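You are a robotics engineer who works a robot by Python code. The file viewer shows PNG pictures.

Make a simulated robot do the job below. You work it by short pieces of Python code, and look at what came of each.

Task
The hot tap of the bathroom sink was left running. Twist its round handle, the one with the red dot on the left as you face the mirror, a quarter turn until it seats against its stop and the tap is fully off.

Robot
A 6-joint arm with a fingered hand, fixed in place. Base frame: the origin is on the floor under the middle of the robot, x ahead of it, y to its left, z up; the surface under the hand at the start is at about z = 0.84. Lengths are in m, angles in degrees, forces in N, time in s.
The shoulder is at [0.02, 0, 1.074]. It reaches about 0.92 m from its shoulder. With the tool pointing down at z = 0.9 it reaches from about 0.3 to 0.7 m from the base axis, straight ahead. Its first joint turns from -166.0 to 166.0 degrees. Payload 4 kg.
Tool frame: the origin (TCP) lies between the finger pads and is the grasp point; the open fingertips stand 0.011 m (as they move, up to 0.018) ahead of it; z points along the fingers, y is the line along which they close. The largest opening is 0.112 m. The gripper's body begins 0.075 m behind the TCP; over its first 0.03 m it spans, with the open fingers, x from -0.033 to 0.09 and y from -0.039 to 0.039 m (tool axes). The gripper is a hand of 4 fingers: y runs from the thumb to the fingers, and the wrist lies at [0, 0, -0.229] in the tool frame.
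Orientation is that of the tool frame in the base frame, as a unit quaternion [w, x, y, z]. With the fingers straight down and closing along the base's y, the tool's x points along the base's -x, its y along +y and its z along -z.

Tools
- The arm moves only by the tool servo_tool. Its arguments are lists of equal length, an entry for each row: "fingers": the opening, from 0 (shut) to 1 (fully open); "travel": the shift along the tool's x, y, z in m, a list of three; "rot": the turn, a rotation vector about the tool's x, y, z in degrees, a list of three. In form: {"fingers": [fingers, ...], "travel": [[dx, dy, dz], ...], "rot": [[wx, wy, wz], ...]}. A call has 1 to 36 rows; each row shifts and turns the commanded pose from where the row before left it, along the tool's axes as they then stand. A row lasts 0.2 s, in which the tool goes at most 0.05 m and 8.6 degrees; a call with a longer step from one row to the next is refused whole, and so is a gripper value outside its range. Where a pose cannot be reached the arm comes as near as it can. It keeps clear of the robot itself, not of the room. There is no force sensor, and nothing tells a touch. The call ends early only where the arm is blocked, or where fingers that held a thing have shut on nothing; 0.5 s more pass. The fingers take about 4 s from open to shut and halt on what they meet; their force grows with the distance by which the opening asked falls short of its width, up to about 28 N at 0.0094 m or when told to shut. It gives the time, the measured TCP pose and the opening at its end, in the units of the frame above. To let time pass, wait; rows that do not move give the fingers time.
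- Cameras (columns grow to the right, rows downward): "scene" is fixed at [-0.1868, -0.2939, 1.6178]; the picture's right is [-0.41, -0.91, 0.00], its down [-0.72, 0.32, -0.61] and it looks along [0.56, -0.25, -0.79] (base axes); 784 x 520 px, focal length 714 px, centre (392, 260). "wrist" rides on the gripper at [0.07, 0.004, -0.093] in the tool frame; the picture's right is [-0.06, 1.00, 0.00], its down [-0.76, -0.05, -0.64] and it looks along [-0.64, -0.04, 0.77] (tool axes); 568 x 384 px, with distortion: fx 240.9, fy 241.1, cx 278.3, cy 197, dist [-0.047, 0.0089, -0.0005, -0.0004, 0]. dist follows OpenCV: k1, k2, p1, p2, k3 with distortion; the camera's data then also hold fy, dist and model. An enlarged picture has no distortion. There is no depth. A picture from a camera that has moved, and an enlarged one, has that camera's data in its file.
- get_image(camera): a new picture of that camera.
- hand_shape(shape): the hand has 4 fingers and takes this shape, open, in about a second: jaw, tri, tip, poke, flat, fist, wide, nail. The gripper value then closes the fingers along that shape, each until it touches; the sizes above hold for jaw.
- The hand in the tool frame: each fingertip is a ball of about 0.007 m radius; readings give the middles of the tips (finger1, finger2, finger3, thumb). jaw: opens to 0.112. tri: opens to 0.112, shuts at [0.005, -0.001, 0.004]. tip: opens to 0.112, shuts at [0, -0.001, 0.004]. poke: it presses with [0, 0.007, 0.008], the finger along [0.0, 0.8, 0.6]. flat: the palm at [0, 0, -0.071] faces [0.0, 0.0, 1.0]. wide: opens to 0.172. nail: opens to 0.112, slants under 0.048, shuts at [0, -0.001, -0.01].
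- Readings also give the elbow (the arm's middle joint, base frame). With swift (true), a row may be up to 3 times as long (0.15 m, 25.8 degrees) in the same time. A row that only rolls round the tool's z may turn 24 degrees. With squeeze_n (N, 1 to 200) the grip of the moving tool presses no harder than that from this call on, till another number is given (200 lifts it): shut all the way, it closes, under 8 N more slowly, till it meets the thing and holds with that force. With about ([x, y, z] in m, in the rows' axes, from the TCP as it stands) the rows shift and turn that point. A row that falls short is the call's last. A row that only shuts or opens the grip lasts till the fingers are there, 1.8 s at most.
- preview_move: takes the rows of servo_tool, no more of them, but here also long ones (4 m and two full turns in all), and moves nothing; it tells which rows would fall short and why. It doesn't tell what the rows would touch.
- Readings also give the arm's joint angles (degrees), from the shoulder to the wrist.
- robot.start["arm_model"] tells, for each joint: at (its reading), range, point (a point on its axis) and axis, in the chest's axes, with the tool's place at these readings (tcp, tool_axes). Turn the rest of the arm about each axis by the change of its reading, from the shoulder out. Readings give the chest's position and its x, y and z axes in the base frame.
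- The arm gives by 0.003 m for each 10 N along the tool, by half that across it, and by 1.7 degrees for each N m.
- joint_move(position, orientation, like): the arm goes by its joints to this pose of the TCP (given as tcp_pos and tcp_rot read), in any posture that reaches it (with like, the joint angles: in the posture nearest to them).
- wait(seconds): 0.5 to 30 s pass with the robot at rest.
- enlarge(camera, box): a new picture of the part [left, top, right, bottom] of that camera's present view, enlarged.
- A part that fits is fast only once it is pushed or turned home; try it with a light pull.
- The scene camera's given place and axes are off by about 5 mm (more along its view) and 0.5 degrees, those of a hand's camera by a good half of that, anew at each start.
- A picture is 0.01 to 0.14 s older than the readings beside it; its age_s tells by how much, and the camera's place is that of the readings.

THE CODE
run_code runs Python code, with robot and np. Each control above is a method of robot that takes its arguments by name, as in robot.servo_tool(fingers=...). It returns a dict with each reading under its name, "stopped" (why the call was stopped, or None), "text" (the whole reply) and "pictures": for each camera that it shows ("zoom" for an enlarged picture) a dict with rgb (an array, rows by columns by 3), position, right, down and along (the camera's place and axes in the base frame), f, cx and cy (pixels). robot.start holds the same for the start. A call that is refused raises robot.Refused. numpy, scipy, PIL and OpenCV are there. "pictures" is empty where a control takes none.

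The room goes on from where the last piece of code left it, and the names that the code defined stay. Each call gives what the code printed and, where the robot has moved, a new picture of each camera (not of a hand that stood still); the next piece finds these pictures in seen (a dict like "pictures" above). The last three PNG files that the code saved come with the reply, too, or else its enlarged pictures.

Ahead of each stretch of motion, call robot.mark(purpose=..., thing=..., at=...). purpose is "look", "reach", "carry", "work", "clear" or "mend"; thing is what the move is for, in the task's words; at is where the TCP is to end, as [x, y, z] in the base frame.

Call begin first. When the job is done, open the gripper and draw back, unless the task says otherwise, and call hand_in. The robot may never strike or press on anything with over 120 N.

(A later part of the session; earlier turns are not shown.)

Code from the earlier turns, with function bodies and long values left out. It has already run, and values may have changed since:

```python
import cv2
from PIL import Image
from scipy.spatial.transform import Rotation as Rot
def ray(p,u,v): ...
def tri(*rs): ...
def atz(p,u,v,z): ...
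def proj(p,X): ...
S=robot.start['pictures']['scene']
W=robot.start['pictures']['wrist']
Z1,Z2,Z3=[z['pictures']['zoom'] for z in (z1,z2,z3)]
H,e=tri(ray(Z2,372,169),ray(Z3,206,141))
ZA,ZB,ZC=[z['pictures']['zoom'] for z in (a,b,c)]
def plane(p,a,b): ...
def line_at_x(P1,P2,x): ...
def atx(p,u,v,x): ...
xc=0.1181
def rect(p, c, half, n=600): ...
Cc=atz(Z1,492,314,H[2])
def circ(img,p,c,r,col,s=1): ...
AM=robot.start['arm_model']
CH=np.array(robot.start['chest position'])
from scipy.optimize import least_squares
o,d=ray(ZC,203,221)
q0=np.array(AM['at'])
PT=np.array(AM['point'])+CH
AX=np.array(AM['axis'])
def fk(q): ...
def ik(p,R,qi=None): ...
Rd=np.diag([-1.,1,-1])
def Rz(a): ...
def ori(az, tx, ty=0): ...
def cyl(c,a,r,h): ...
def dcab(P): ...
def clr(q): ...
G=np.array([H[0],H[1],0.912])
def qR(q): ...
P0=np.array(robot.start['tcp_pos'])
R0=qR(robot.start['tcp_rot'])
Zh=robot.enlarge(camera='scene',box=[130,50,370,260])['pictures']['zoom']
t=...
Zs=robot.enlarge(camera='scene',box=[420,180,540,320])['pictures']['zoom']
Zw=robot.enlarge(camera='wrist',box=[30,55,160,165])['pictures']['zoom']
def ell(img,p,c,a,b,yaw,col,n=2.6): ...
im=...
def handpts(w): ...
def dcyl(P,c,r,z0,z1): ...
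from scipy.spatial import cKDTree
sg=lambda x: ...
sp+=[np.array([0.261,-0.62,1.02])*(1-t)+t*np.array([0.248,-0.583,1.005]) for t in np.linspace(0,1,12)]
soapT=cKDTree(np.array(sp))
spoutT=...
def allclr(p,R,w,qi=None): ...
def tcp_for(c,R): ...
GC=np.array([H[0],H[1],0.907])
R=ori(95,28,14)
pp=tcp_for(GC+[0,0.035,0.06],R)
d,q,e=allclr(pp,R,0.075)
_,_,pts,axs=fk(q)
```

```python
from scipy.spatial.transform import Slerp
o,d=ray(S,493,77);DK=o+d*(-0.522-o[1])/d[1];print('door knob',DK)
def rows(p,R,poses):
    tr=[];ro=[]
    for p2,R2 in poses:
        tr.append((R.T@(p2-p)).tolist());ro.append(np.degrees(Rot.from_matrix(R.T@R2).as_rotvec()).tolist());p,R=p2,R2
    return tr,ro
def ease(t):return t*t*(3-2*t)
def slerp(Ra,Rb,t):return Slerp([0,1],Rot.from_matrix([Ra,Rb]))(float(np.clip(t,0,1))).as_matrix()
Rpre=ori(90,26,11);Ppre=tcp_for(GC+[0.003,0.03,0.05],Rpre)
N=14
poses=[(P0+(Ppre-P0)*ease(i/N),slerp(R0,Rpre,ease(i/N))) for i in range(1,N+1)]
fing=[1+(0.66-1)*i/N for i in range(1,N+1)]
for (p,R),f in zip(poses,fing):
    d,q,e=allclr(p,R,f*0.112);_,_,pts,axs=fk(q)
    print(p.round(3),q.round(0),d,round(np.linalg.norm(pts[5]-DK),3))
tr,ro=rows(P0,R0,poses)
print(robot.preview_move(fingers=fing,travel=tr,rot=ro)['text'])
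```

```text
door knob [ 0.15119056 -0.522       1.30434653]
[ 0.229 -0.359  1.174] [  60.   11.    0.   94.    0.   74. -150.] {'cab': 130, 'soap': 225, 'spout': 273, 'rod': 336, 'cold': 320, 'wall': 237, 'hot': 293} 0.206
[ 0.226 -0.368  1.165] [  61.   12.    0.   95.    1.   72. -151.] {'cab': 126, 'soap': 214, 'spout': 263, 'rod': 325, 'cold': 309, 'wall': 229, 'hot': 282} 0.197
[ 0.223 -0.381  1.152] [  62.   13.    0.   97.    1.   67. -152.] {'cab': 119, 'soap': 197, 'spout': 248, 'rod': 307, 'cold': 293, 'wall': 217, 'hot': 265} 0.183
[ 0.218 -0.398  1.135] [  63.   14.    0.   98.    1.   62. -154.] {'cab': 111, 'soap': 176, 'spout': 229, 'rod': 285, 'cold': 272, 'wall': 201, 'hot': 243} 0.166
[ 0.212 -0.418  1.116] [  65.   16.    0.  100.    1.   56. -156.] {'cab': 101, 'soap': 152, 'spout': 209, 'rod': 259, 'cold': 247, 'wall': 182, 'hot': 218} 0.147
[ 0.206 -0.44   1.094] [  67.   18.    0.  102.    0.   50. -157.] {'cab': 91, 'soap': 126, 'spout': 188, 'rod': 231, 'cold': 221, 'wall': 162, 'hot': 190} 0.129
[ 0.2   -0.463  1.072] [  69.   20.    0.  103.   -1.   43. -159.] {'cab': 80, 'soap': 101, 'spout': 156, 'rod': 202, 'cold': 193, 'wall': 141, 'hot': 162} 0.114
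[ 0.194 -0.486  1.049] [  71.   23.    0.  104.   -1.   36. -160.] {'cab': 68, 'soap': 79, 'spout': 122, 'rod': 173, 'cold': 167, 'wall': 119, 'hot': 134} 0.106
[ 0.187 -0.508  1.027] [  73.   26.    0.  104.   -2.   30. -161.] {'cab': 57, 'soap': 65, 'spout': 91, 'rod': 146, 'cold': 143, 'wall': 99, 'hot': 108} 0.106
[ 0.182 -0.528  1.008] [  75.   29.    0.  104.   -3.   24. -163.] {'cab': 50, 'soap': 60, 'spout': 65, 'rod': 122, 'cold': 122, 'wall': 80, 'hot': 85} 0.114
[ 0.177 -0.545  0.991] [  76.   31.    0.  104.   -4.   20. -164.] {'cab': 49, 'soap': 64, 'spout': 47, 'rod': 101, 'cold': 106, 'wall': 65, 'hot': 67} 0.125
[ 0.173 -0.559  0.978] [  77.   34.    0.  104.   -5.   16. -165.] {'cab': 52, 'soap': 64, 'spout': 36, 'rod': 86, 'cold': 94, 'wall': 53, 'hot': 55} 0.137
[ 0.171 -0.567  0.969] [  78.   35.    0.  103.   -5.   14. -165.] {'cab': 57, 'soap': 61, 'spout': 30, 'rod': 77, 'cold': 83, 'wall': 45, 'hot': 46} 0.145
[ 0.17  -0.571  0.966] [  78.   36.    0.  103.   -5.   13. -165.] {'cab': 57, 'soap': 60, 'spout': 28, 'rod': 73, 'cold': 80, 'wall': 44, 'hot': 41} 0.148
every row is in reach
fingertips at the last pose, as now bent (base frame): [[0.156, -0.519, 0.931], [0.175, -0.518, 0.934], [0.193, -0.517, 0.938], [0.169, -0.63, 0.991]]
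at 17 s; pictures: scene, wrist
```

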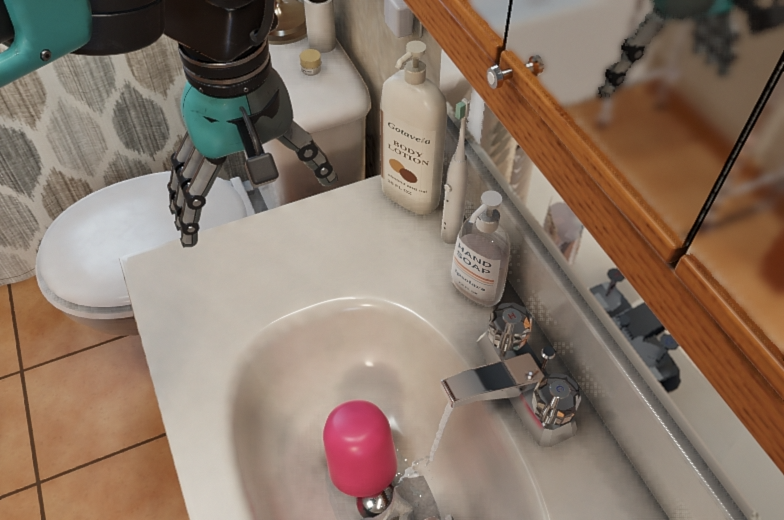

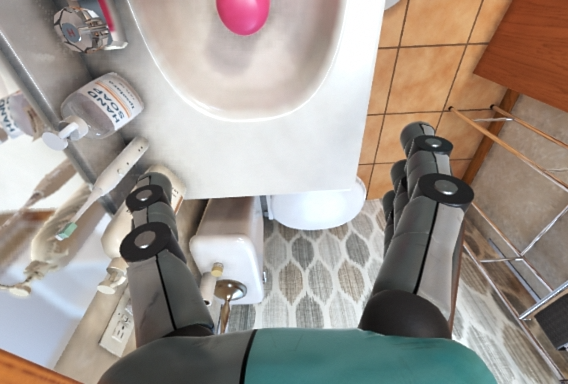

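```python
Pm=np.array([0.205,-0.43,1.03])
def bez(a,m,b,t):return (1-t)**2*a+2*t*(1-t)*m+t*t*b
poses=[(bez(P0,Pm,Ppre,ease(i/N)),slerp(R0,Rpre,ease(min(1,i/(N-2))))) for i in range(1,N+1)]
mins=[]
for (p,R),f in zip(poses,fing):
    d,q,e=allclr(p,R,f*0.112);_,_,pts,axs=fk(q)
    dk=np.linalg.norm(np.vstack([cyl(pts[4],axs[4],0.042,0.045),cyl(pts[5],axs[5],0.04,0.045)])-DK,axis=1).min()
    mins.append((min(d.values()),d['cab'],round(dk*1000)))
print(mins)
assert min(m[0] for m in mins)>20 and min(m[2] for m in mins)>55
tr,ro=rows(P0,R0,poses)
robot.mark(purpose='reach',thing='hot tap handle',at=tcp_for(GC,ori(90,13,11)).tolist())
r=robot.servo_tool(fingers=fing,travel=tr,rot=ro);print(r['text'])
Pc,Rc=poses[-1]
```

```text
[(132, 132, 147), (131, 131, 140), (130, 130, 129), (128, 128, 117), (124, 124, 104), (117, 117, 95), (102, 108, 90), (80, 97, 91), (65, 85, 97), (54, 76, 99), (39, 69, 96), (32, 64, 92), (28, 60, 88), (28, 57, 87)]
clock: 20.5
tcp_pos: [0.1716, -0.5718, 0.9641]
tcp_rot: [0.099, -0.001, 0.969, -0.225]
width: 0.0729
shape: jaw
fingertips: [[0.0184, 0.0426, 0.0034], [-0.0002, 0.0419, 0.0036], [-0.019, 0.0425, 0.0037], [0.0006, -0.0433, 0.0043]]
joint angles: [78.0, 35.9, 0.0, 102.9, -5.6, 13.2, -165.5]
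elbow: [0.0712, -0.2527, 1.3652]
joints allow a turn about the tool's z of: [330.0, 0.0]
chest position: [0.0005, 0.0001, 1.0747]
chest axes: [[1.0, 0.0, 0.0], [0.0, 1.0, 0.0], [0.0, 0.0, 1.0]]
at 21 s; pictures: scene, wrist
```

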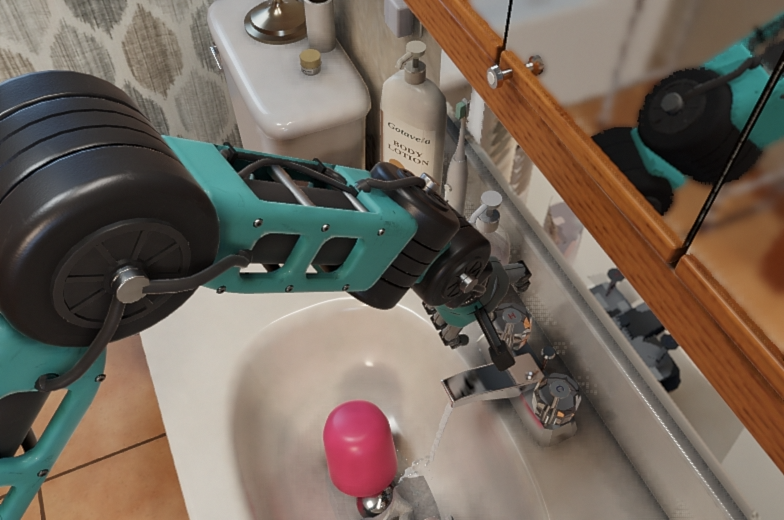

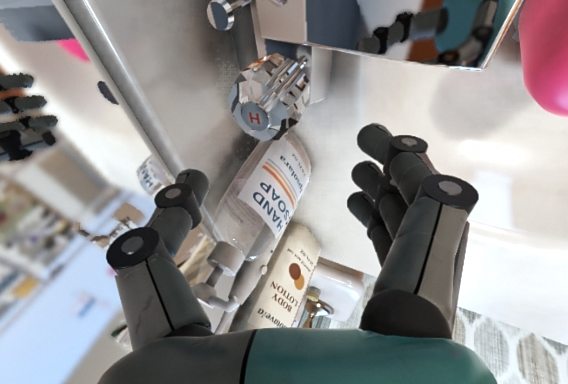

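```python
S1,W1=seen['scene'],seen['wrist']
Zk=robot.enlarge(camera='wrist',box=[195,35,345,155])['pictures']['zoom']
im=Zk['rgb'].astype(int)
def redc(p,near,rad=45):
    im=p['rgb'].astype(int);m=(im[...,0]>im[...,1]+35)&(abs(im[...,1]-im[...,2])<18)
    yy,xx=np.nonzero(m);k=np.hypot(xx-near[0],yy-near[1])<rad;return xx[k].mean(),yy[k].mean(),k.sum()
g=proj(Zk,H);c=redc(Zk,g);print(g,c)
print(tri(ray(Zk,*c[:2]),ray(Z3,206,141)),tri(ray(Zk,*c[:2]),ray(Z3,206,141),ray(Z2,372,169)))
im=cv2.resize(Zk['rgb'],None,fx=2,fy=2)
for dz,r_,col in [(0,0.0105,(255,0,0)),(-0.005,0.022,(0,255,0)),(-0.018,0.025,(0,255,255)),(-0.04,0.021,(255,0,255))]:circ(im,Zk,H+[0,0,dz],r_,col,2)
Image.fromarray(im).save('k.png')
Za=robot.enlarge(camera='scene',box=[320,140,620,400])['pictures']['zoom']
im=cv2.resize(Za['rgb'],None,fx=1.8,fy=1.8)
_,_,pts,axs=fk(np.array(r['joint angles']))
for C_,col in((cyl(pts[4],axs[4],0.042,0.045),(0,255,0)),(cyl(pts[5],axs[5],0.04,0.045),(255,255,0))):
    for X in np.vstack([C_[48:72],C_[-24:]]):cv2.circle(im,tuple(int(k) for k in proj(Za,X)*1.8),2,col,-1)
P1=np.array(r['tcp_pos']);R1=qR(r['tcp_rot'])
for t in r['fingertips']:
    cv2.circle(im,tuple(int(k) for k in proj(Za,P1+R1@t)*1.8),3,(255,0,0),-1)
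Image.fromarray(im).save('a.png')
def toolx(p,u,v,x,P,R):
    o,d=ray(p,u,v);o=R.T@(o-P);d=R.T@d;return o+d*(x-o[0])/d[0]
for nm,uv,x in[('f pip',(449,187),0.0265),('f dip',(408,142),0.026),('t pip',(131,245),0.0072),('t dip',(173,193),0.007)]:print(nm,toolx(W1,*uv,x,P1,R1).round(4))
im=cv2.resize(W1['rgb'],None,fx=2.2,fy=2.2)
for t in r['fingertips']:cv2.circle(im,tuple(int(k) for k in proj(W1,P1+R1@t)*2.2),3,(255,0,0),-1)
Image.fromarray(im).save('w.png')
print(Pc,P1,np.degrees(Rot.from_matrix(Rc.T@R1).as_rotvec()))
```

```text
[234.24306878 288.22063848] (np.float64(235.39793814432988), np.float64(266.98144329896905), np.int64(485))
(array([ 0.16908204, -0.60876146,  0.92039223]), [np.float64(0.0005434778774477088), np.float64(0.000543477877447659)]) (array([ 0.16936027, -0.60725949,  0.9223442 ]), [np.float64(0.001613402584815106), np.float64(0.0006748642738448319), np.float64(0.0018340571070146767)])
f pip [ 0.0265  0.0507 -0.04  ]
f dip [ 0.026   0.0508 -0.0118]
t pip [ 0.0072 -0.0509 -0.04  ]
t dip [ 0.007  -0.0455 -0.0111]
[ 0.17011993 -0.57050397  0.96581046] [ 0.1716 -0.5718  0.9641] [ 0.05381109 -0.47640581 -0.01313404]
at 24 s; pictures: k.png, a.png, w.png
```

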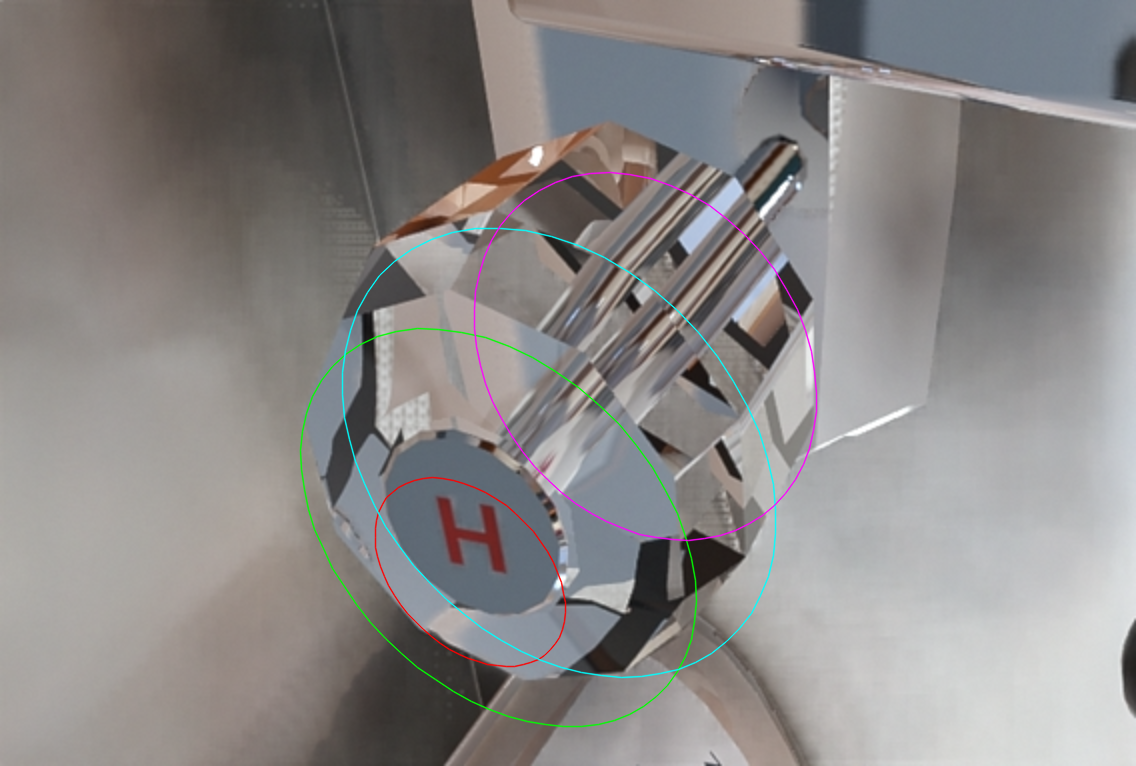

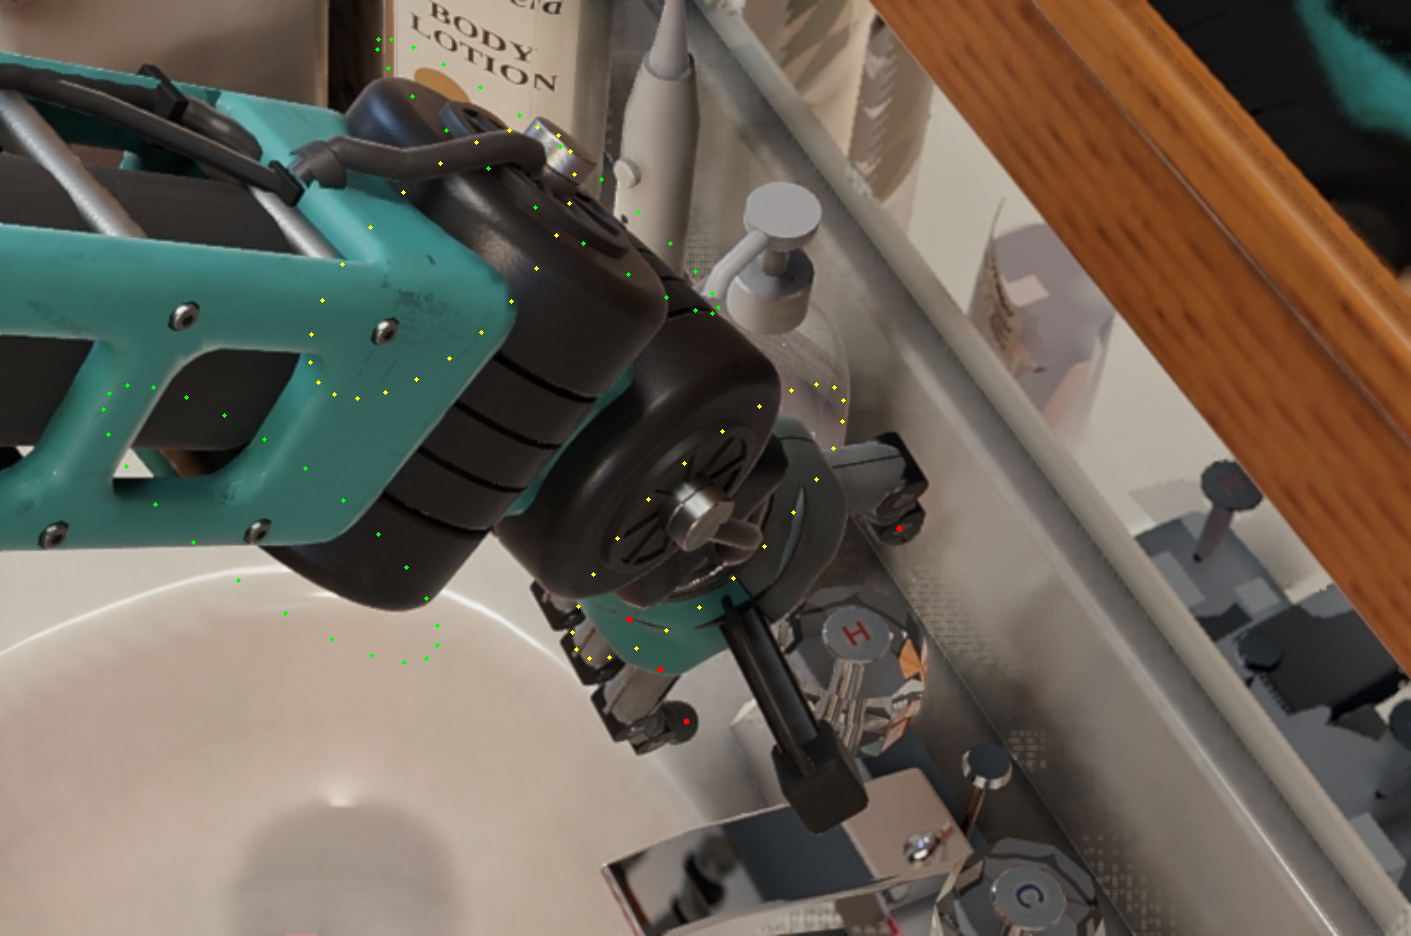

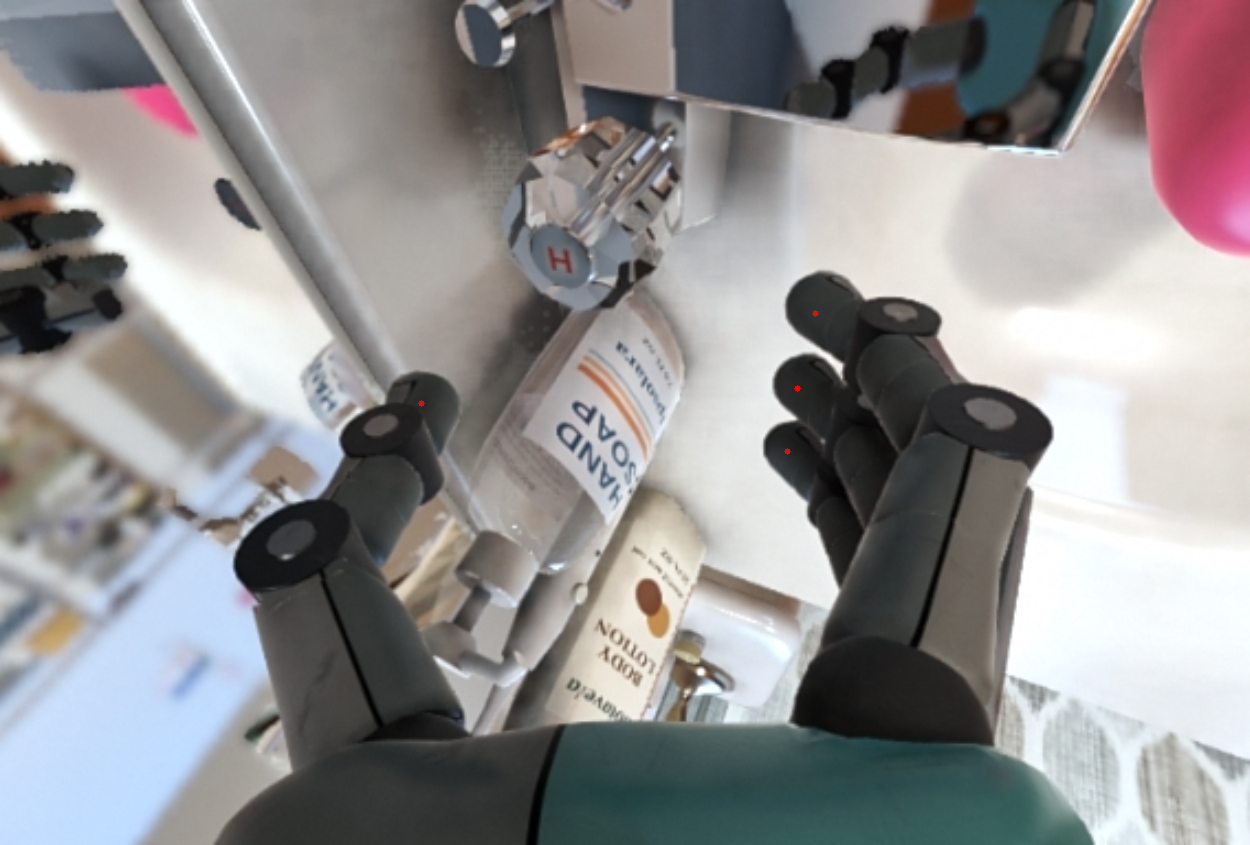

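```python
H0=H.copy();H=np.array([0.170,-0.6078,0.9217]);dH=H-H0
Zq=robot.enlarge(camera='wrist',box=[170,115,350,325])['pictures']['zoom']
ims=[]
for p,s in((Zq,2),(Zw,2),(Zs,766/520)):
    im=cv2.resize(p['rgb'],None,fx=s,fy=s)[:766]
    for z,col in((0.84,(255,0,0)),(0.89,(0,255,0)),(0.935,(0,255,255))):
        T=np.linspace(0,2*np.pi,80)
        pts=np.array([proj(p,np.array([0.268,-0.6245,z])+Rz(20)@[0.036*sg(np.cos(t)),0.022*sg(np.sin(t)),0]) for t in T])*s
        cv2.polylines(im,[pts.round().astype(np.int32)],True,col,1,cv2.LINE_AA)
    circ(im,p,np.array([0.268,-0.6245,1.018]),0.012,(255,255,0),s)
    ims.append(im)
for i,im in enumerate(ims):Image.fromarray(im).save(f'soap{i}.png')
print('rod',tri(ray(W1,480/2.2,33/2.2),ray(Z1,459,208)))
print('spout tip',tri(ray(W1,1060/2.2,150/2.2),ray(Z1,152,291)),'mid',tri(ray(W1,675/2.2,93/2.2),ray(Z1,331,233)))
```

```text
rod (array([ 0.11739577, -0.62495843,  0.91042623]), [np.float64(0.0006878317989250349), np.float64(0.0006878317989249854)])
spout tip (array([ 0.13663727, -0.5007539 ,  0.90332107]), [np.float64(0.0013387709729319448), np.float64(0.0013387709729319299)]) mid (array([ 0.12259932, -0.56943416,  0.92470368]), [np.float64(0.0011727361270019159), np.float64(0.0011727361270017602)])
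at 27 s; pictures: soap0.png, soap1.png, soap2.png
```

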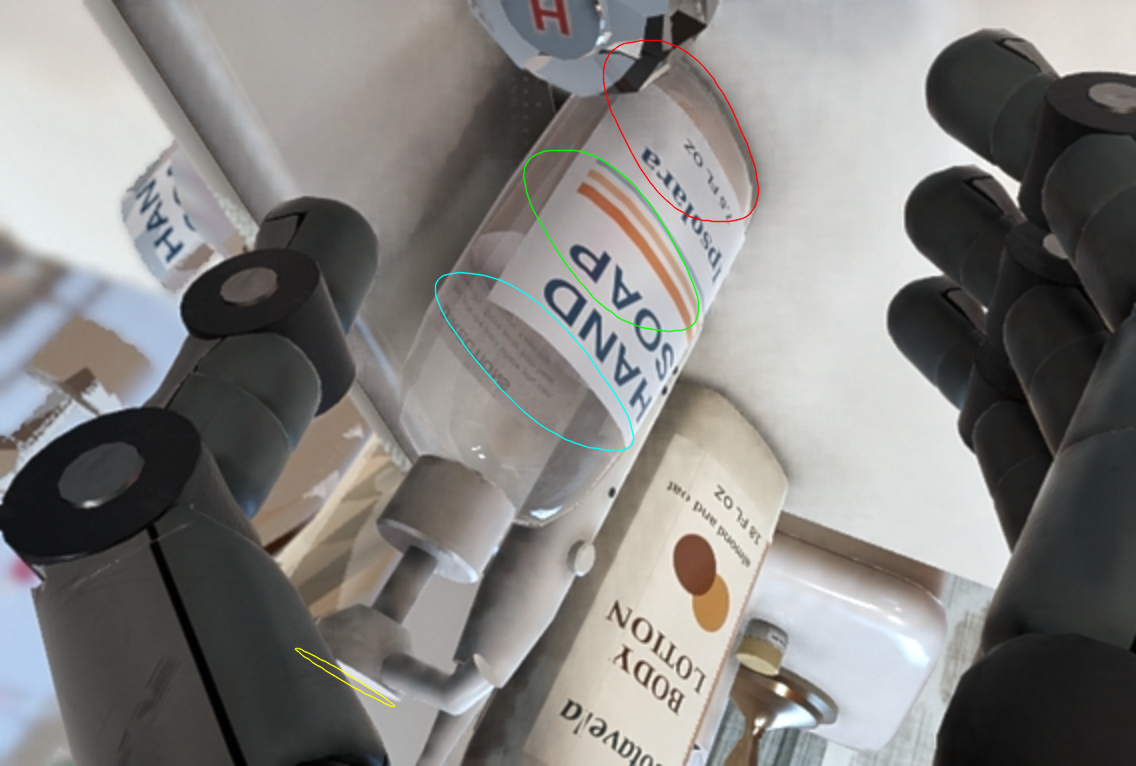

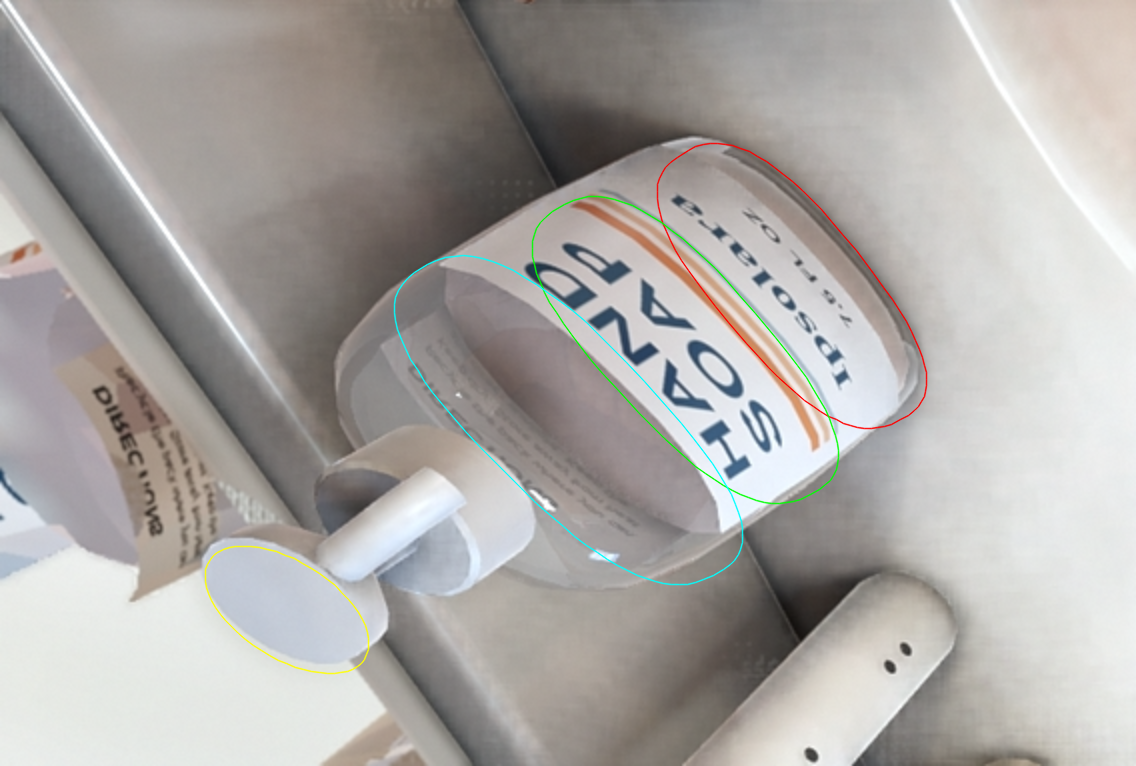

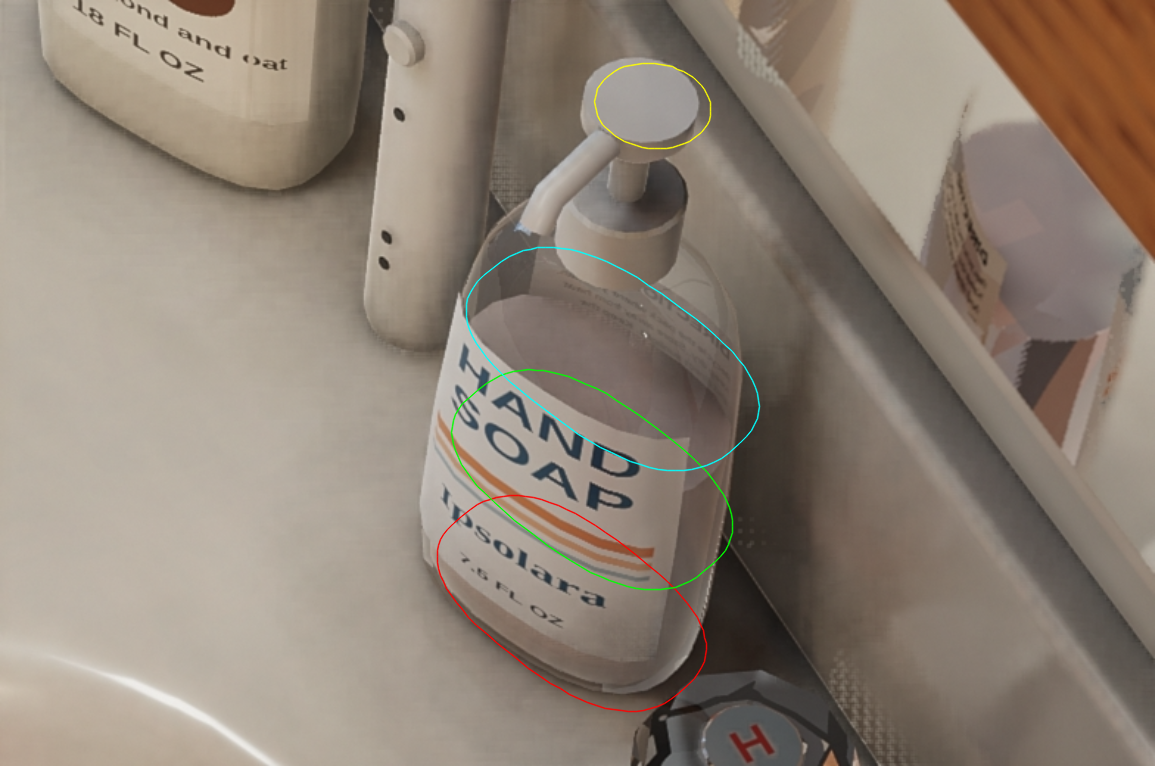

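```python
def handpts(w):
    y=w/2+0.007;out=[]
    pip=np.interp(w,[0.04,0.073,0.112],[0.046,0.051,0.049])
    for x,s in((0.019,1),(0,1),(-0.019,1),(0,-1)):
        dip=y+(np.interp(w,[0.04,0.073,0.112],[0.009,0.008,-0.004]) if s>0 else np.interp(w,[0.04,0.073,0.112],[0.005,0.002,-0.004]))
        J=np.array([[0.03,-0.08,0.0105],[pip,-0.04,0.0095],[dip,-0.0118,0.008],[y,0.004,0.007]])
        for a,b in zip(J[:-1],J[1:]):
            for t in np.linspace(0,1,7):
                k=a+(b-a)*t;out.append([x,s*k[0],k[1],k[2]])
    for x in np.linspace(-0.025,0.025,4):
        for yy in np.linspace(-0.031,0.031,5):
            for zz in np.linspace(-0.08,-0.19,9):out.append([x,yy,zz,0.009])
    out.append([0.075,0.004,-0.098,0.02])
    return np.array(out)
sp=[np.array([0.268,-0.6245,z])+Rz(20)@[0.036*k*sg(np.cos(t)),0.0225*max(k,.6)*sg(np.sin(t)),0] for z,k in [(z,1) for z in np.arange(0.84,0.941,0.004)]+[(0.945,.98),(0.95,.94),(0.956,.85),(0.963,.65)] for t in np.linspace(0,6.28,120)]
sp+=[[0.268+0.014*np.cos(t),-0.624+0.014*np.sin(t),z] for z in np.arange(0.965,1.02,0.004) for t in np.linspace(0,6.28,24)]
sp+=[np.array([0.263,-0.624,1.015])*(1-t)+t*np.array([0.25,-0.587,1.0]) for t in np.linspace(0,1,12)]
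soapT=cKDTree(np.array(sp));spoutT=cKDTree(spoutT.data+dH)
ROD=np.array([xc,-0.6254,0.9104])+dH;Cc2=Cc+dH
def clr(q):
    _,_,pts,axs=fk(q)
    return dcab(np.vstack([cyl(pts[4],axs[4],0.036,0.039),cyl(pts[4],axs[4],0.008,0.048)])),dcab(cyl(pts[5],axs[5],0.035,0.04))
def allclr(p,R,w,qi=None):
    hp=handpts(w);P=p+hp[:,:3]@R.T;r=hp[:,3];q,e=ik(p,R,qi)
    d=dict(cab=min(clr(q)),soap=(soapT.query(P)[0]-r).min(),spout=(spoutT.query(P)[0]-r).min(),rod=(dcyl(P,ROD,0.008,0.86,ROD[2])-r).min(),
      cold=(dcyl(P,Cc2,0.025,0.88,H[2])-r).min(),wall=(P[:,1]+0.668-r).min(),hot=(np.minimum(dcyl(P,H,0.024,H[2]-.04,H[2]-.005),dcyl(P,H,0.012,0.9,H[2]))-r).min())
    return {k:round(float(v)*1000) for k,v in d.items()},q,e
def tcp_for(c,R):return np.array(c)-0.004*R[:,2]
GC=np.array([H[0],H[1],H[2]-0.019])
for tx,ty in [(5,10),(7,10),(7,14),(9,12),(9,16)]:
    print(tx,ty)
    for az,w in ((94,.068),(94,.048),(60,.048),(25,.048),(4,.048),(-2,.048),(0,.06)):
        R=ori(az,tx,ty);d,q,e=allclr(tcp_for(GC,R),R,w)
        print('  ',az,w,q.round(0),d)
```

```text
5 10
   94 0.068 [  81.   54.    0.   72.  -14.   48. -164.] {'cab': 2, 'soap': 55, 'spout': 6, 'rod': 41, 'cold': 48, 'wall': 4, 'hot': 10}
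   94 0.048 [  81.   54.    0.   72.  -14.   48. -164.] {'cab': 2, 'soap': 54, 'spout': 7, 'rod': 38, 'cold': 48, 'wall': 7, 'hot': 0}
   60 0.048 [  78.   51.    0.   78.   -5.   41. -134.] {'cab': 17, 'soap': 37, 'spout': 26, 'rod': 20, 'cold': 51, 'wall': 17, 'hot': 0}
   25 0.048 [  74.   51.    0.   78.    4.   40. -103.] {'cab': 23, 'soap': 16, 'spout': 15, 'rod': 9, 'cold': 34, 'wall': 32, 'hot': 0}
   4 0.048 [ 72.  52.   0.  75.  10.  43. -84.] {'cab': 22, 'soap': 5, 'spout': 13, 'rod': 12, 'cold': 32, 'wall': 36, 'hot': 0}
   -2 0.048 [ 72.  53.   0.  74.  11.  45. -78.] {'cab': 22, 'soap': 4, 'spout': 12, 'rod': 15, 'cold': 32, 'wall': 33, 'hot': 0}
   0 0.06 [ 72.  52.   0.  75.  11.  44. -80.] {'cab': 22, 'soap': 2, 'spout': 13, 'rod': 10, 'cold': 29, 'wall': 34, 'hot': 6}
7 10
   94 0.068 [  81.   53.    0.   75.  -13.   44. -165.] {'cab': 6, 'soap': 55, 'spout': 6, 'rod': 41, 'cold': 47, 'wall': 6, 'hot': 9}
   94 0.048 [  81.   53.    0.   75.  -13.   44. -165.] {'cab': 6, 'soap': 54, 'spout': 7, 'rod': 38, 'cold': 47, 'wall': 9, 'hot': 0}
   60 0.048 [  78.   50.    0.   80.   -3.   38. -135.] {'cab': 21, 'soap': 37, 'spout': 26, 'rod': 20, 'cold': 52, 'wall': 19, 'hot': 0}
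   25 0.048 [  73.   51.    0.   78.    7.   40. -103.] {'cab': 26, 'soap': 15, 'spout': 16, 'rod': 9, 'cold': 35, 'wall': 34, 'hot': 0}
   4 0.048 [ 71.  52.   0.  75.  13.  44. -85.] {'cab': 24, 'soap': 3, 'spout': 14, 'rod': 13, 'cold': 33, 'wall': 36, 'hot': 0}
   -2 0.048 [ 71.  53.   0.  73.  15.  46. -80.] {'cab': 23, 'soap': 2, 'spout': 13, 'rod': 15, 'cold': 34, 'wall': 33, 'hot': 0}
   0 0.06 [ 71.  53.   0.  74.  14.  45. -81.] {'cab': 23, 'soap': 1, 'spout': 14, 'rod': 10, 'cold': 30, 'wall': 34, 'hot': 6}
7 14
   94 0.068 [  84.   53.    0.   75.  -19.   43. -164.] {'cab': 7, 'soap': 56, 'spout': 5, 'rod': 41, 'cold': 41, 'wall': 5, 'hot': 10}
   94 0.048 [  84.   53.    0.   75.  -19.   43. -164.] {'cab': 7, 'soap': 54, 'spout': 7, 'rod': 37, 'cold': 41, 'wall': 8, 'hot': 0}
   60 0.048 [  79.   49.    0.   83.   -7.   33. -135.] {'cab': 27, 'soap': 37, 'spout': 27, 'rod': 19, 'cold': 49, 'wall': 20, 'hot': 0}
   25 0.048 [  74.   49.    0.   83.    6.   33. -102.] {'cab': 35, 'soap': 18, 'spout': 16, 'rod': 9, 'cold': 34, 'wall': 39, 'hot': 0}
   4 0.048 [ 71.  51.   0.  80.  13.  37. -84.] {'cab': 35, 'soap': 5, 'spout': 14, 'rod': 13, 'cold': 33, 'wall': 37, 'hot': 0}
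   -2 0.048 [ 70.  51.   0.  78.  15.  39. -79.] {'cab': 34, 'soap': 3, 'spout': 13, 'rod': 15, 'cold': 34, 'wall': 33, 'hot': 0}
   0 0.06 [ 70.  51.   0.  79.  14.  38. -80.] {'cab': 34, 'soap': 2, 'spout': 14, 'rod': 10, 'cold': 30, 'wall': 34, 'hot': 6}
9 12
   94 0.068 [  82.   52.    0.   77.  -15.   40. -166.] {'cab': 11, 'soap': 56, 'spout': 5, 'rod': 41, 'cold': 43, 'wall': 7, 'hot': 9}
   94 0.048 [  82.   52.    0.   77.  -15.   40. -166.] {'cab': 11, 'soap': 54, 'spout': 7, 'rod': 38, 'cold': 43, 'wall': 10, 'hot': 0}
   60 0.048 [  78.   49.    0.   83.   -3.   33. -135.] {'cab': 29, 'soap': 37, 'spout': 26, 'rod': 20, 'cold': 51, 'wall': 21, 'hot': 0}
   25 0.048 [  72.   50.    0.   81.    9.   36. -103.] {'cab': 34, 'soap': 16, 'spout': 17, 'rod': 9, 'cold': 36, 'wall': 38, 'hot': 0}
   4 0.048 [ 70.  52.   0.  76.  16.  41. -85.] {'cab': 31, 'soap': 2, 'spout': 15, 'rod': 13, 'cold': 35, 'wall': 36, 'hot': 0}
   -2 0.048 [ 69.  53.   0.  75.  18.  43. -81.] {'cab': 30, 'soap': 1, 'spout': 14, 'rod': 15, 'cold': 35, 'wall': 33, 'hot': 0}
   0 0.06 [ 69.  53.   0.  75.  17.  43. -82.] {'cab': 30, 'soap': 0, 'spout': 15, 'rod': 11, 'cold': 31, 'wall': 34, 'hot': 5}
9 16
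   94 0.068 [  84.   52.    0.   77.  -20.   39. -164.] {'cab': 12, 'soap': 56, 'spout': 4, 'rod': 40, 'cold': 37, 'wall': 7, 'hot': 9}
   94 0.048 [  84.   52.    0.   77.  -20.   39. -164.] {'cab': 12, 'soap': 55, 'spout': 6, 'rod': 37, 'cold': 37, 'wall': 10, 'hot': 0}
   60 0.048 [  79.   48.    0.   86.   -7.   28. -135.] {'cab': 34, 'soap': 37, 'spout': 27, 'rod': 19, 'cold': 49, 'wall': 23, 'hot': 0}
   25 0.048 [  73.   48.    0.   86.    8.   29. -102.] {'cab': 43, 'soap': 18, 'spout': 17, 'rod': 9, 'cold': 35, 'wall': 41, 'hot': 0}
   4 0.048 [ 69.  50.   0.  81.  16.  34. -84.] {'cab': 43, 'soap': 4, 'spout': 15, 'rod': 13, 'cold': 35, 'wall': 36, 'hot': 0}
   -2 0.048 [ 69.  51.   0.  79.  18.  37. -79.] {'cab': 41, 'soap': 2, 'spout': 14, 'rod': 15, 'cold': 36, 'wall': 33, 'hot': 0}
   0 0.06 [ 69.  51.   0.  80.  17.  36. -81.] {'cab': 42, 'soap': 1, 'spout': 15, 'rod': 11, 'cold': 31, 'wall': 34, 'hot': 6}
at 27 s; pictures: none, as the robot has not moved
```

```python
AZ0,TX0,TY0=91,13,10
Rg=ori(AZ0,TX0,TY0);Pg=tcp_for(GC,Rg)
N=9
Pm=Pg+np.array([0.001,0.008,0.03])
poses=[(bez(P1,Pm,Pg,ease(i/N)),slerp(R1,Rg,ease(i/N)**1.3)) for i in range(1,N+1)]
fing=[0.66]*3+[0.61]*(N-3)
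for (p,R),f in zip(poses,fing):
    d,q,e=allclr(p,R,f*0.112);print(p.round(4),q.round(0),d)
def turnpose(a):
    t=min(a/90,1.0);R=ori(AZ0-a,TX0+(2-TX0)*t,TY0+(14-TY0)*t);return tcp_for(GC,R),R
for a in (0,15,30,45,60,75,90,96,102):
    d,q,e=allclr(*turnpose(a),0.048);print(a,q.round(0),d)
tr,ro=rows(P1,R1,poses+[turnpose(a) for a in range(8,100,8)])
print(robot.preview_move(fingers=[0.6]*len(tr),travel=tr,rot=ro)['text'])
```

```text
[ 0.1715 -0.5736  0.9622] [  78.   36.    0.  103.   -6.   13. -166.] {'cab': 62, 'soap': 64, 'spout': 32, 'rod': 78, 'cold': 82, 'wall': 46, 'hot': 45}
[ 0.1713 -0.5783  0.9571] [  78.   37.    0.  101.   -6.   14. -166.] {'cab': 58, 'soap': 61, 'spout': 29, 'rod': 73, 'cold': 78, 'wall': 41, 'hot': 40}
[ 0.1709 -0.5846  0.9496] [  79.   39.    0.   99.   -7.   17. -166.] {'cab': 53, 'soap': 59, 'spout': 25, 'rod': 65, 'cold': 74, 'wall': 35, 'hot': 33}
[ 0.1706 -0.5911  0.9407] [  79.   41.    0.   95.   -7.   20. -166.] {'cab': 47, 'soap': 56, 'spout': 21, 'rod': 57, 'cold': 69, 'wall': 30, 'hot': 23}
[ 0.1702 -0.5969  0.9311] [  79.   43.    0.   92.   -8.   23. -166.] {'cab': 39, 'soap': 56, 'spout': 15, 'rod': 49, 'cold': 65, 'wall': 24, 'hot': 17}
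[ 0.1698 -0.6015  0.9219] [  80.   46.    0.   89.   -8.   27. -166.] {'cab': 31, 'soap': 57, 'spout': 11, 'rod': 44, 'cold': 59, 'wall': 19, 'hot': 10}
[ 0.1696 -0.6046  0.9141] [  80.   48.    0.   86.   -9.   30. -165.] {'cab': 28, 'soap': 57, 'spout': 9, 'rod': 41, 'cold': 52, 'wall': 16, 'hot': 7}
[ 0.1694 -0.6063  0.9086] [  80.   49.    0.   84.   -9.   32. -165.] {'cab': 27, 'soap': 58, 'spout': 7, 'rod': 40, 'cold': 47, 'wall': 12, 'hot': 8}
[ 0.1693 -0.6069  0.9065] [  80.   49.    0.   83.   -9.   33. -165.] {'cab': 26, 'soap': 58, 'spout': 7, 'rod': 40, 'cold': 45, 'wall': 11, 'hot': 8}
0 [  80.   49.    0.   83.   -9.   33. -165.] {'cab': 26, 'soap': 56, 'spout': 8, 'rod': 37, 'cold': 45, 'wall': 14, 'hot': -1}
15 [  79.   49.    0.   83.   -6.   33. -151.] {'cab': 28, 'soap': 46, 'spout': 17, 'rod': 29, 'cold': 48, 'wall': 16, 'hot': -1}
30 [  77.   49.    0.   83.   -3.   34. -137.] {'cab': 28, 'soap': 37, 'spout': 26, 'rod': 21, 'cold': 52, 'wall': 21, 'hot': 0}
45 [  76.   49.    0.   82.   -0.   34. -122.] {'cab': 29, 'soap': 29, 'spout': 22, 'rod': 14, 'cold': 43, 'wall': 28, 'hot': 0}
60 [  75.   49.    0.   82.    2.   35. -108.] {'cab': 29, 'soap': 21, 'spout': 17, 'rod': 9, 'cold': 35, 'wall': 35, 'hot': 0}
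75 [ 74.  50.   0.  81.   5.  36. -93.] {'cab': 30, 'soap': 13, 'spout': 14, 'rod': 9, 'cold': 30, 'wall': 40, 'hot': 0}
90 [ 73.  50.   0.  81.   7.  36. -79.] {'cab': 31, 'soap': 8, 'spout': 11, 'rod': 13, 'cold': 30, 'wall': 35, 'hot': 0}
96 [ 72.  50.   0.  80.   9.  37. -74.] {'cab': 31, 'soap': 7, 'spout': 10, 'rod': 16, 'cold': 31, 'wall': 32, 'hot': 0}
102 [ 72.  51.   0.  79.  11.  38. -68.] {'cab': 31, 'soap': 8, 'spout': 10, 'rod': 19, 'cold': 33, 'wall': 29, 'hot': 0}
every row is in reach
fingertips at the last pose, as now bent (base frame): [[0.215, -0.594, 0.897], [0.213, -0.612, 0.901], [0.212, -0.631, 0.906], [0.125, -0.604, 0.907]]
at 30 s; pictures: scene, wrist
```

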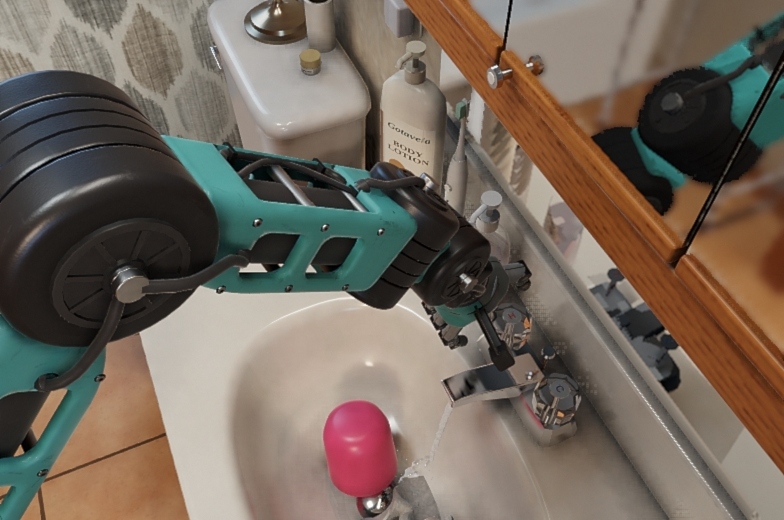

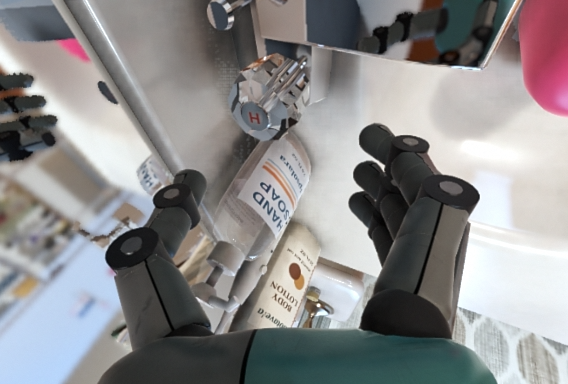

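```python
AZ0,TX0,TY0=91,12,11
Rg=ori(AZ0,TX0,TY0);Pg=tcp_for(GC,Rg)
Pm=Pg+np.array([0.001,0.007,0.03])
poses=[(bez(P1,Pm,Pg,ease(i/N)),slerp(R1,Rg,ease(i/N)**1.3)) for i in range(1,N+1)]
tr,ro=rows(P1,R1,poses)
robot.mark(purpose='reach',thing='hot tap handle',at=Pg.tolist())
r=robot.servo_tool(fingers=fing,travel=tr,rot=ro);print(r['text'])
P2=np.array(r['tcp_pos']);R2=qR(r['tcp_rot']);print(Pg,P2,np.degrees(Rot.from_matrix(Rg.T@R2).as_rotvec()))
Zk2=robot.enlarge(camera='wrist',box=[170,120,390,290])['pictures']['zoom']
g=proj(Zk2,H);c2=redc(Zk2,g);print(g,c2)
print(tri(ray(Zk2,*c2[:2]),ray(Zk,*c[:2])),tri(ray(Zk2,*c2[:2]),ray(Zk,*c[:2]),ray(Z3,206,141)))
print([(P2+R2@t).round(4) for t in r['fingertips']])
```

```text
clock: 33.0
tcp_pos: [0.1689, -0.6072, 0.9069]
tcp_rot: [0.095, -0.008, 0.99, -0.103]
width: 0.0679
shape: jaw
fingertips: [[0.019, 0.0412, 0.0048], [0.0002, 0.0409, 0.0039], [-0.0192, 0.0405, 0.0042], [-0.0001, -0.0429, 0.0028]]
joint angles: [80.8, 49.7, 0.0, 81.6, -10.8, 34.7, -164.6]
elbow: [0.0702, -0.3156, 1.2977]
joints allow a turn about the tool's z of: [330.0, 0.0]
chest position: [0.0005, 0.0001, 1.0747]
chest axes: [[1.0, 0.0, 0.0], [0.0, 1.0, 0.0], [0.0, 0.0, 1.0]]
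[ 0.16922804 -0.60698682  0.90653964] [ 0.1689 -0.6072  0.9069] [-0.05582943  0.18726423  0.05969551]
[263.51834618 205.40882435] (np.float64(253.61739130434782), np.float64(189.40434782608696), np.int64(230))
(array([ 0.17211806, -0.61124303,  0.91625856]), [np.float64(0.00018020490121913848), np.float64(0.00018020490121893737)]) (array([ 0.16953604, -0.6101421 ,  0.91868255]), [np.float64(0.0005187657330779755), np.float64(0.001009196892673626), np.float64(0.0005913040016054514)])
[array([ 0.1513, -0.5685,  0.8903]), array([ 0.1696, -0.568 ,  0.8947]), array([ 0.1887, -0.5677,  0.8981]), array([ 0.1694, -0.6497,  0.913 ])]
at 33 s; pictures: scene, wrist, 022_zoom.png
```

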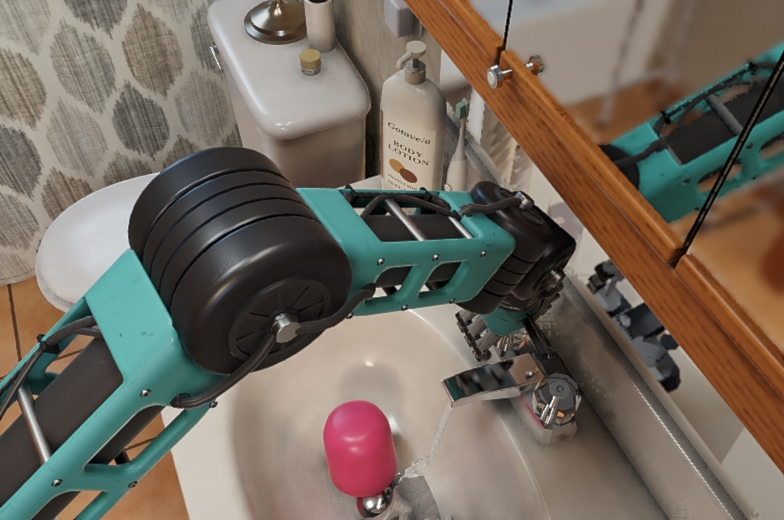

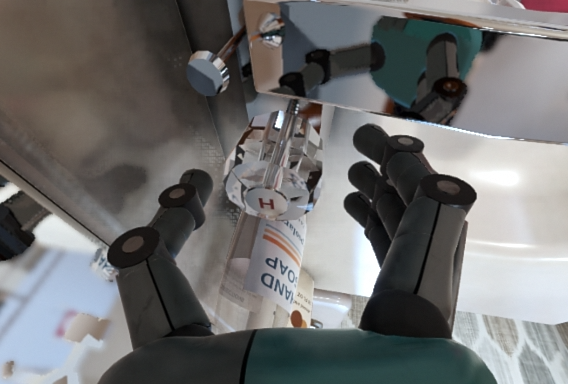

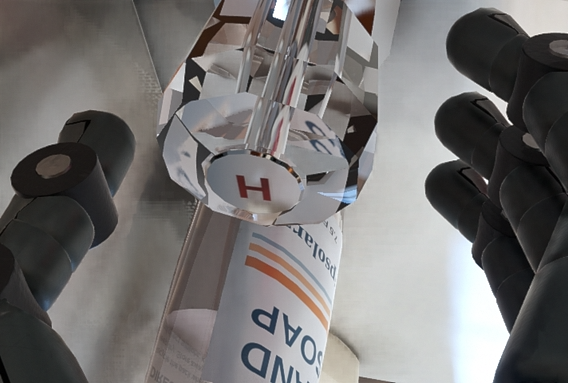

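```python
def sph(img,p,X,rad,col,s):
    d=X-p['position'];d/=np.linalg.norm(d);u=np.cross(d,[0,0.3,1]);u/=np.linalg.norm(u);v=np.cross(d,u)
    pts=np.array([proj(p,X+rad*(np.cos(t)*u+np.sin(t)*v)) for t in np.linspace(0,6.283,40)])*s
    cv2.polylines(img,[pts.round().astype(np.int32)],True,col,1,cv2.LINE_AA)
im=cv2.resize((255*(Zk2['rgb']/255)**0.7).astype(np.uint8),None,fx=2.5,fy=2.5,interpolation=cv2.INTER_CUBIC)
for t in [[0.019,0.0409,0.004],[0,0.0409,0.004],[-0.019,0.0409,0.004],[0,-0.0422,0.003]]:sph(im,Zk2,P2+R2@t,0.007,(255,0,0),2.5)
Image.fromarray(im).save('tips.png')
obs=[(Z3,(206,141),R0),(Zk,c[:2],R1),(Zk2,c2[:2],R2)]
def res(x):
    X=x[:3];dp=x[3:6];dr=x[6:9];sp_=x[9:12];sr=x[12:15];out=[]
    for p,uv,R in obs:
        o,d=ray(p,uv[0],uv[1]);o=o+R@dp;d=Rot.from_rotvec(R@dr).apply(d);out+=list(np.cross(X-o,d)/0.0005)
    o,d=ray(Z2,372,169);out+=list(np.cross(X-o-sp_,Rot.from_rotvec(sr).apply(d))/0.0005)
    for p,uv,Xt in[(Za,(680/1.8,720/1.8),P1+R1@[0.019,0.0425,0.004]),(Za,(902/1.8,525/1.8),P1+R1@[0,-0.0433,0.003]),(Zh,(243,468),P0+R0@[0.019,0.063,0.004]),(Zh,(587,316),P0+R0@[0,-0.064,0.003])]:
        o,d=ray(p,*uv);out+=list(np.cross(Xt-o-sp_,Rot.from_rotvec(sr).apply(d))/0.0012)
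    return np.r_[out,dp/0.002,dr/0.004,sp_/0.004,sr/0.007]
s=least_squares(res,np.r_[H,np.zeros(12)],x_scale=0.001);print(s.x.round(4),s.cost,np.sqrt(np.diag(np.linalg.inv(s.jac.T@s.jac)))[:3])
```

```text
[ 1.731e-01 -6.098e-01  9.168e-01 -1.500e-03  6.000e-04  8.000e-04
 -1.600e-03 -3.400e-03 -3.700e-03 -4.000e-04  1.600e-03  1.700e-03
 -3.400e-03  3.300e-03  3.000e-03] 5.143713882119254 [0.00118854 0.0010573  0.00144678]
at 33 s; pictures: tips.png
```

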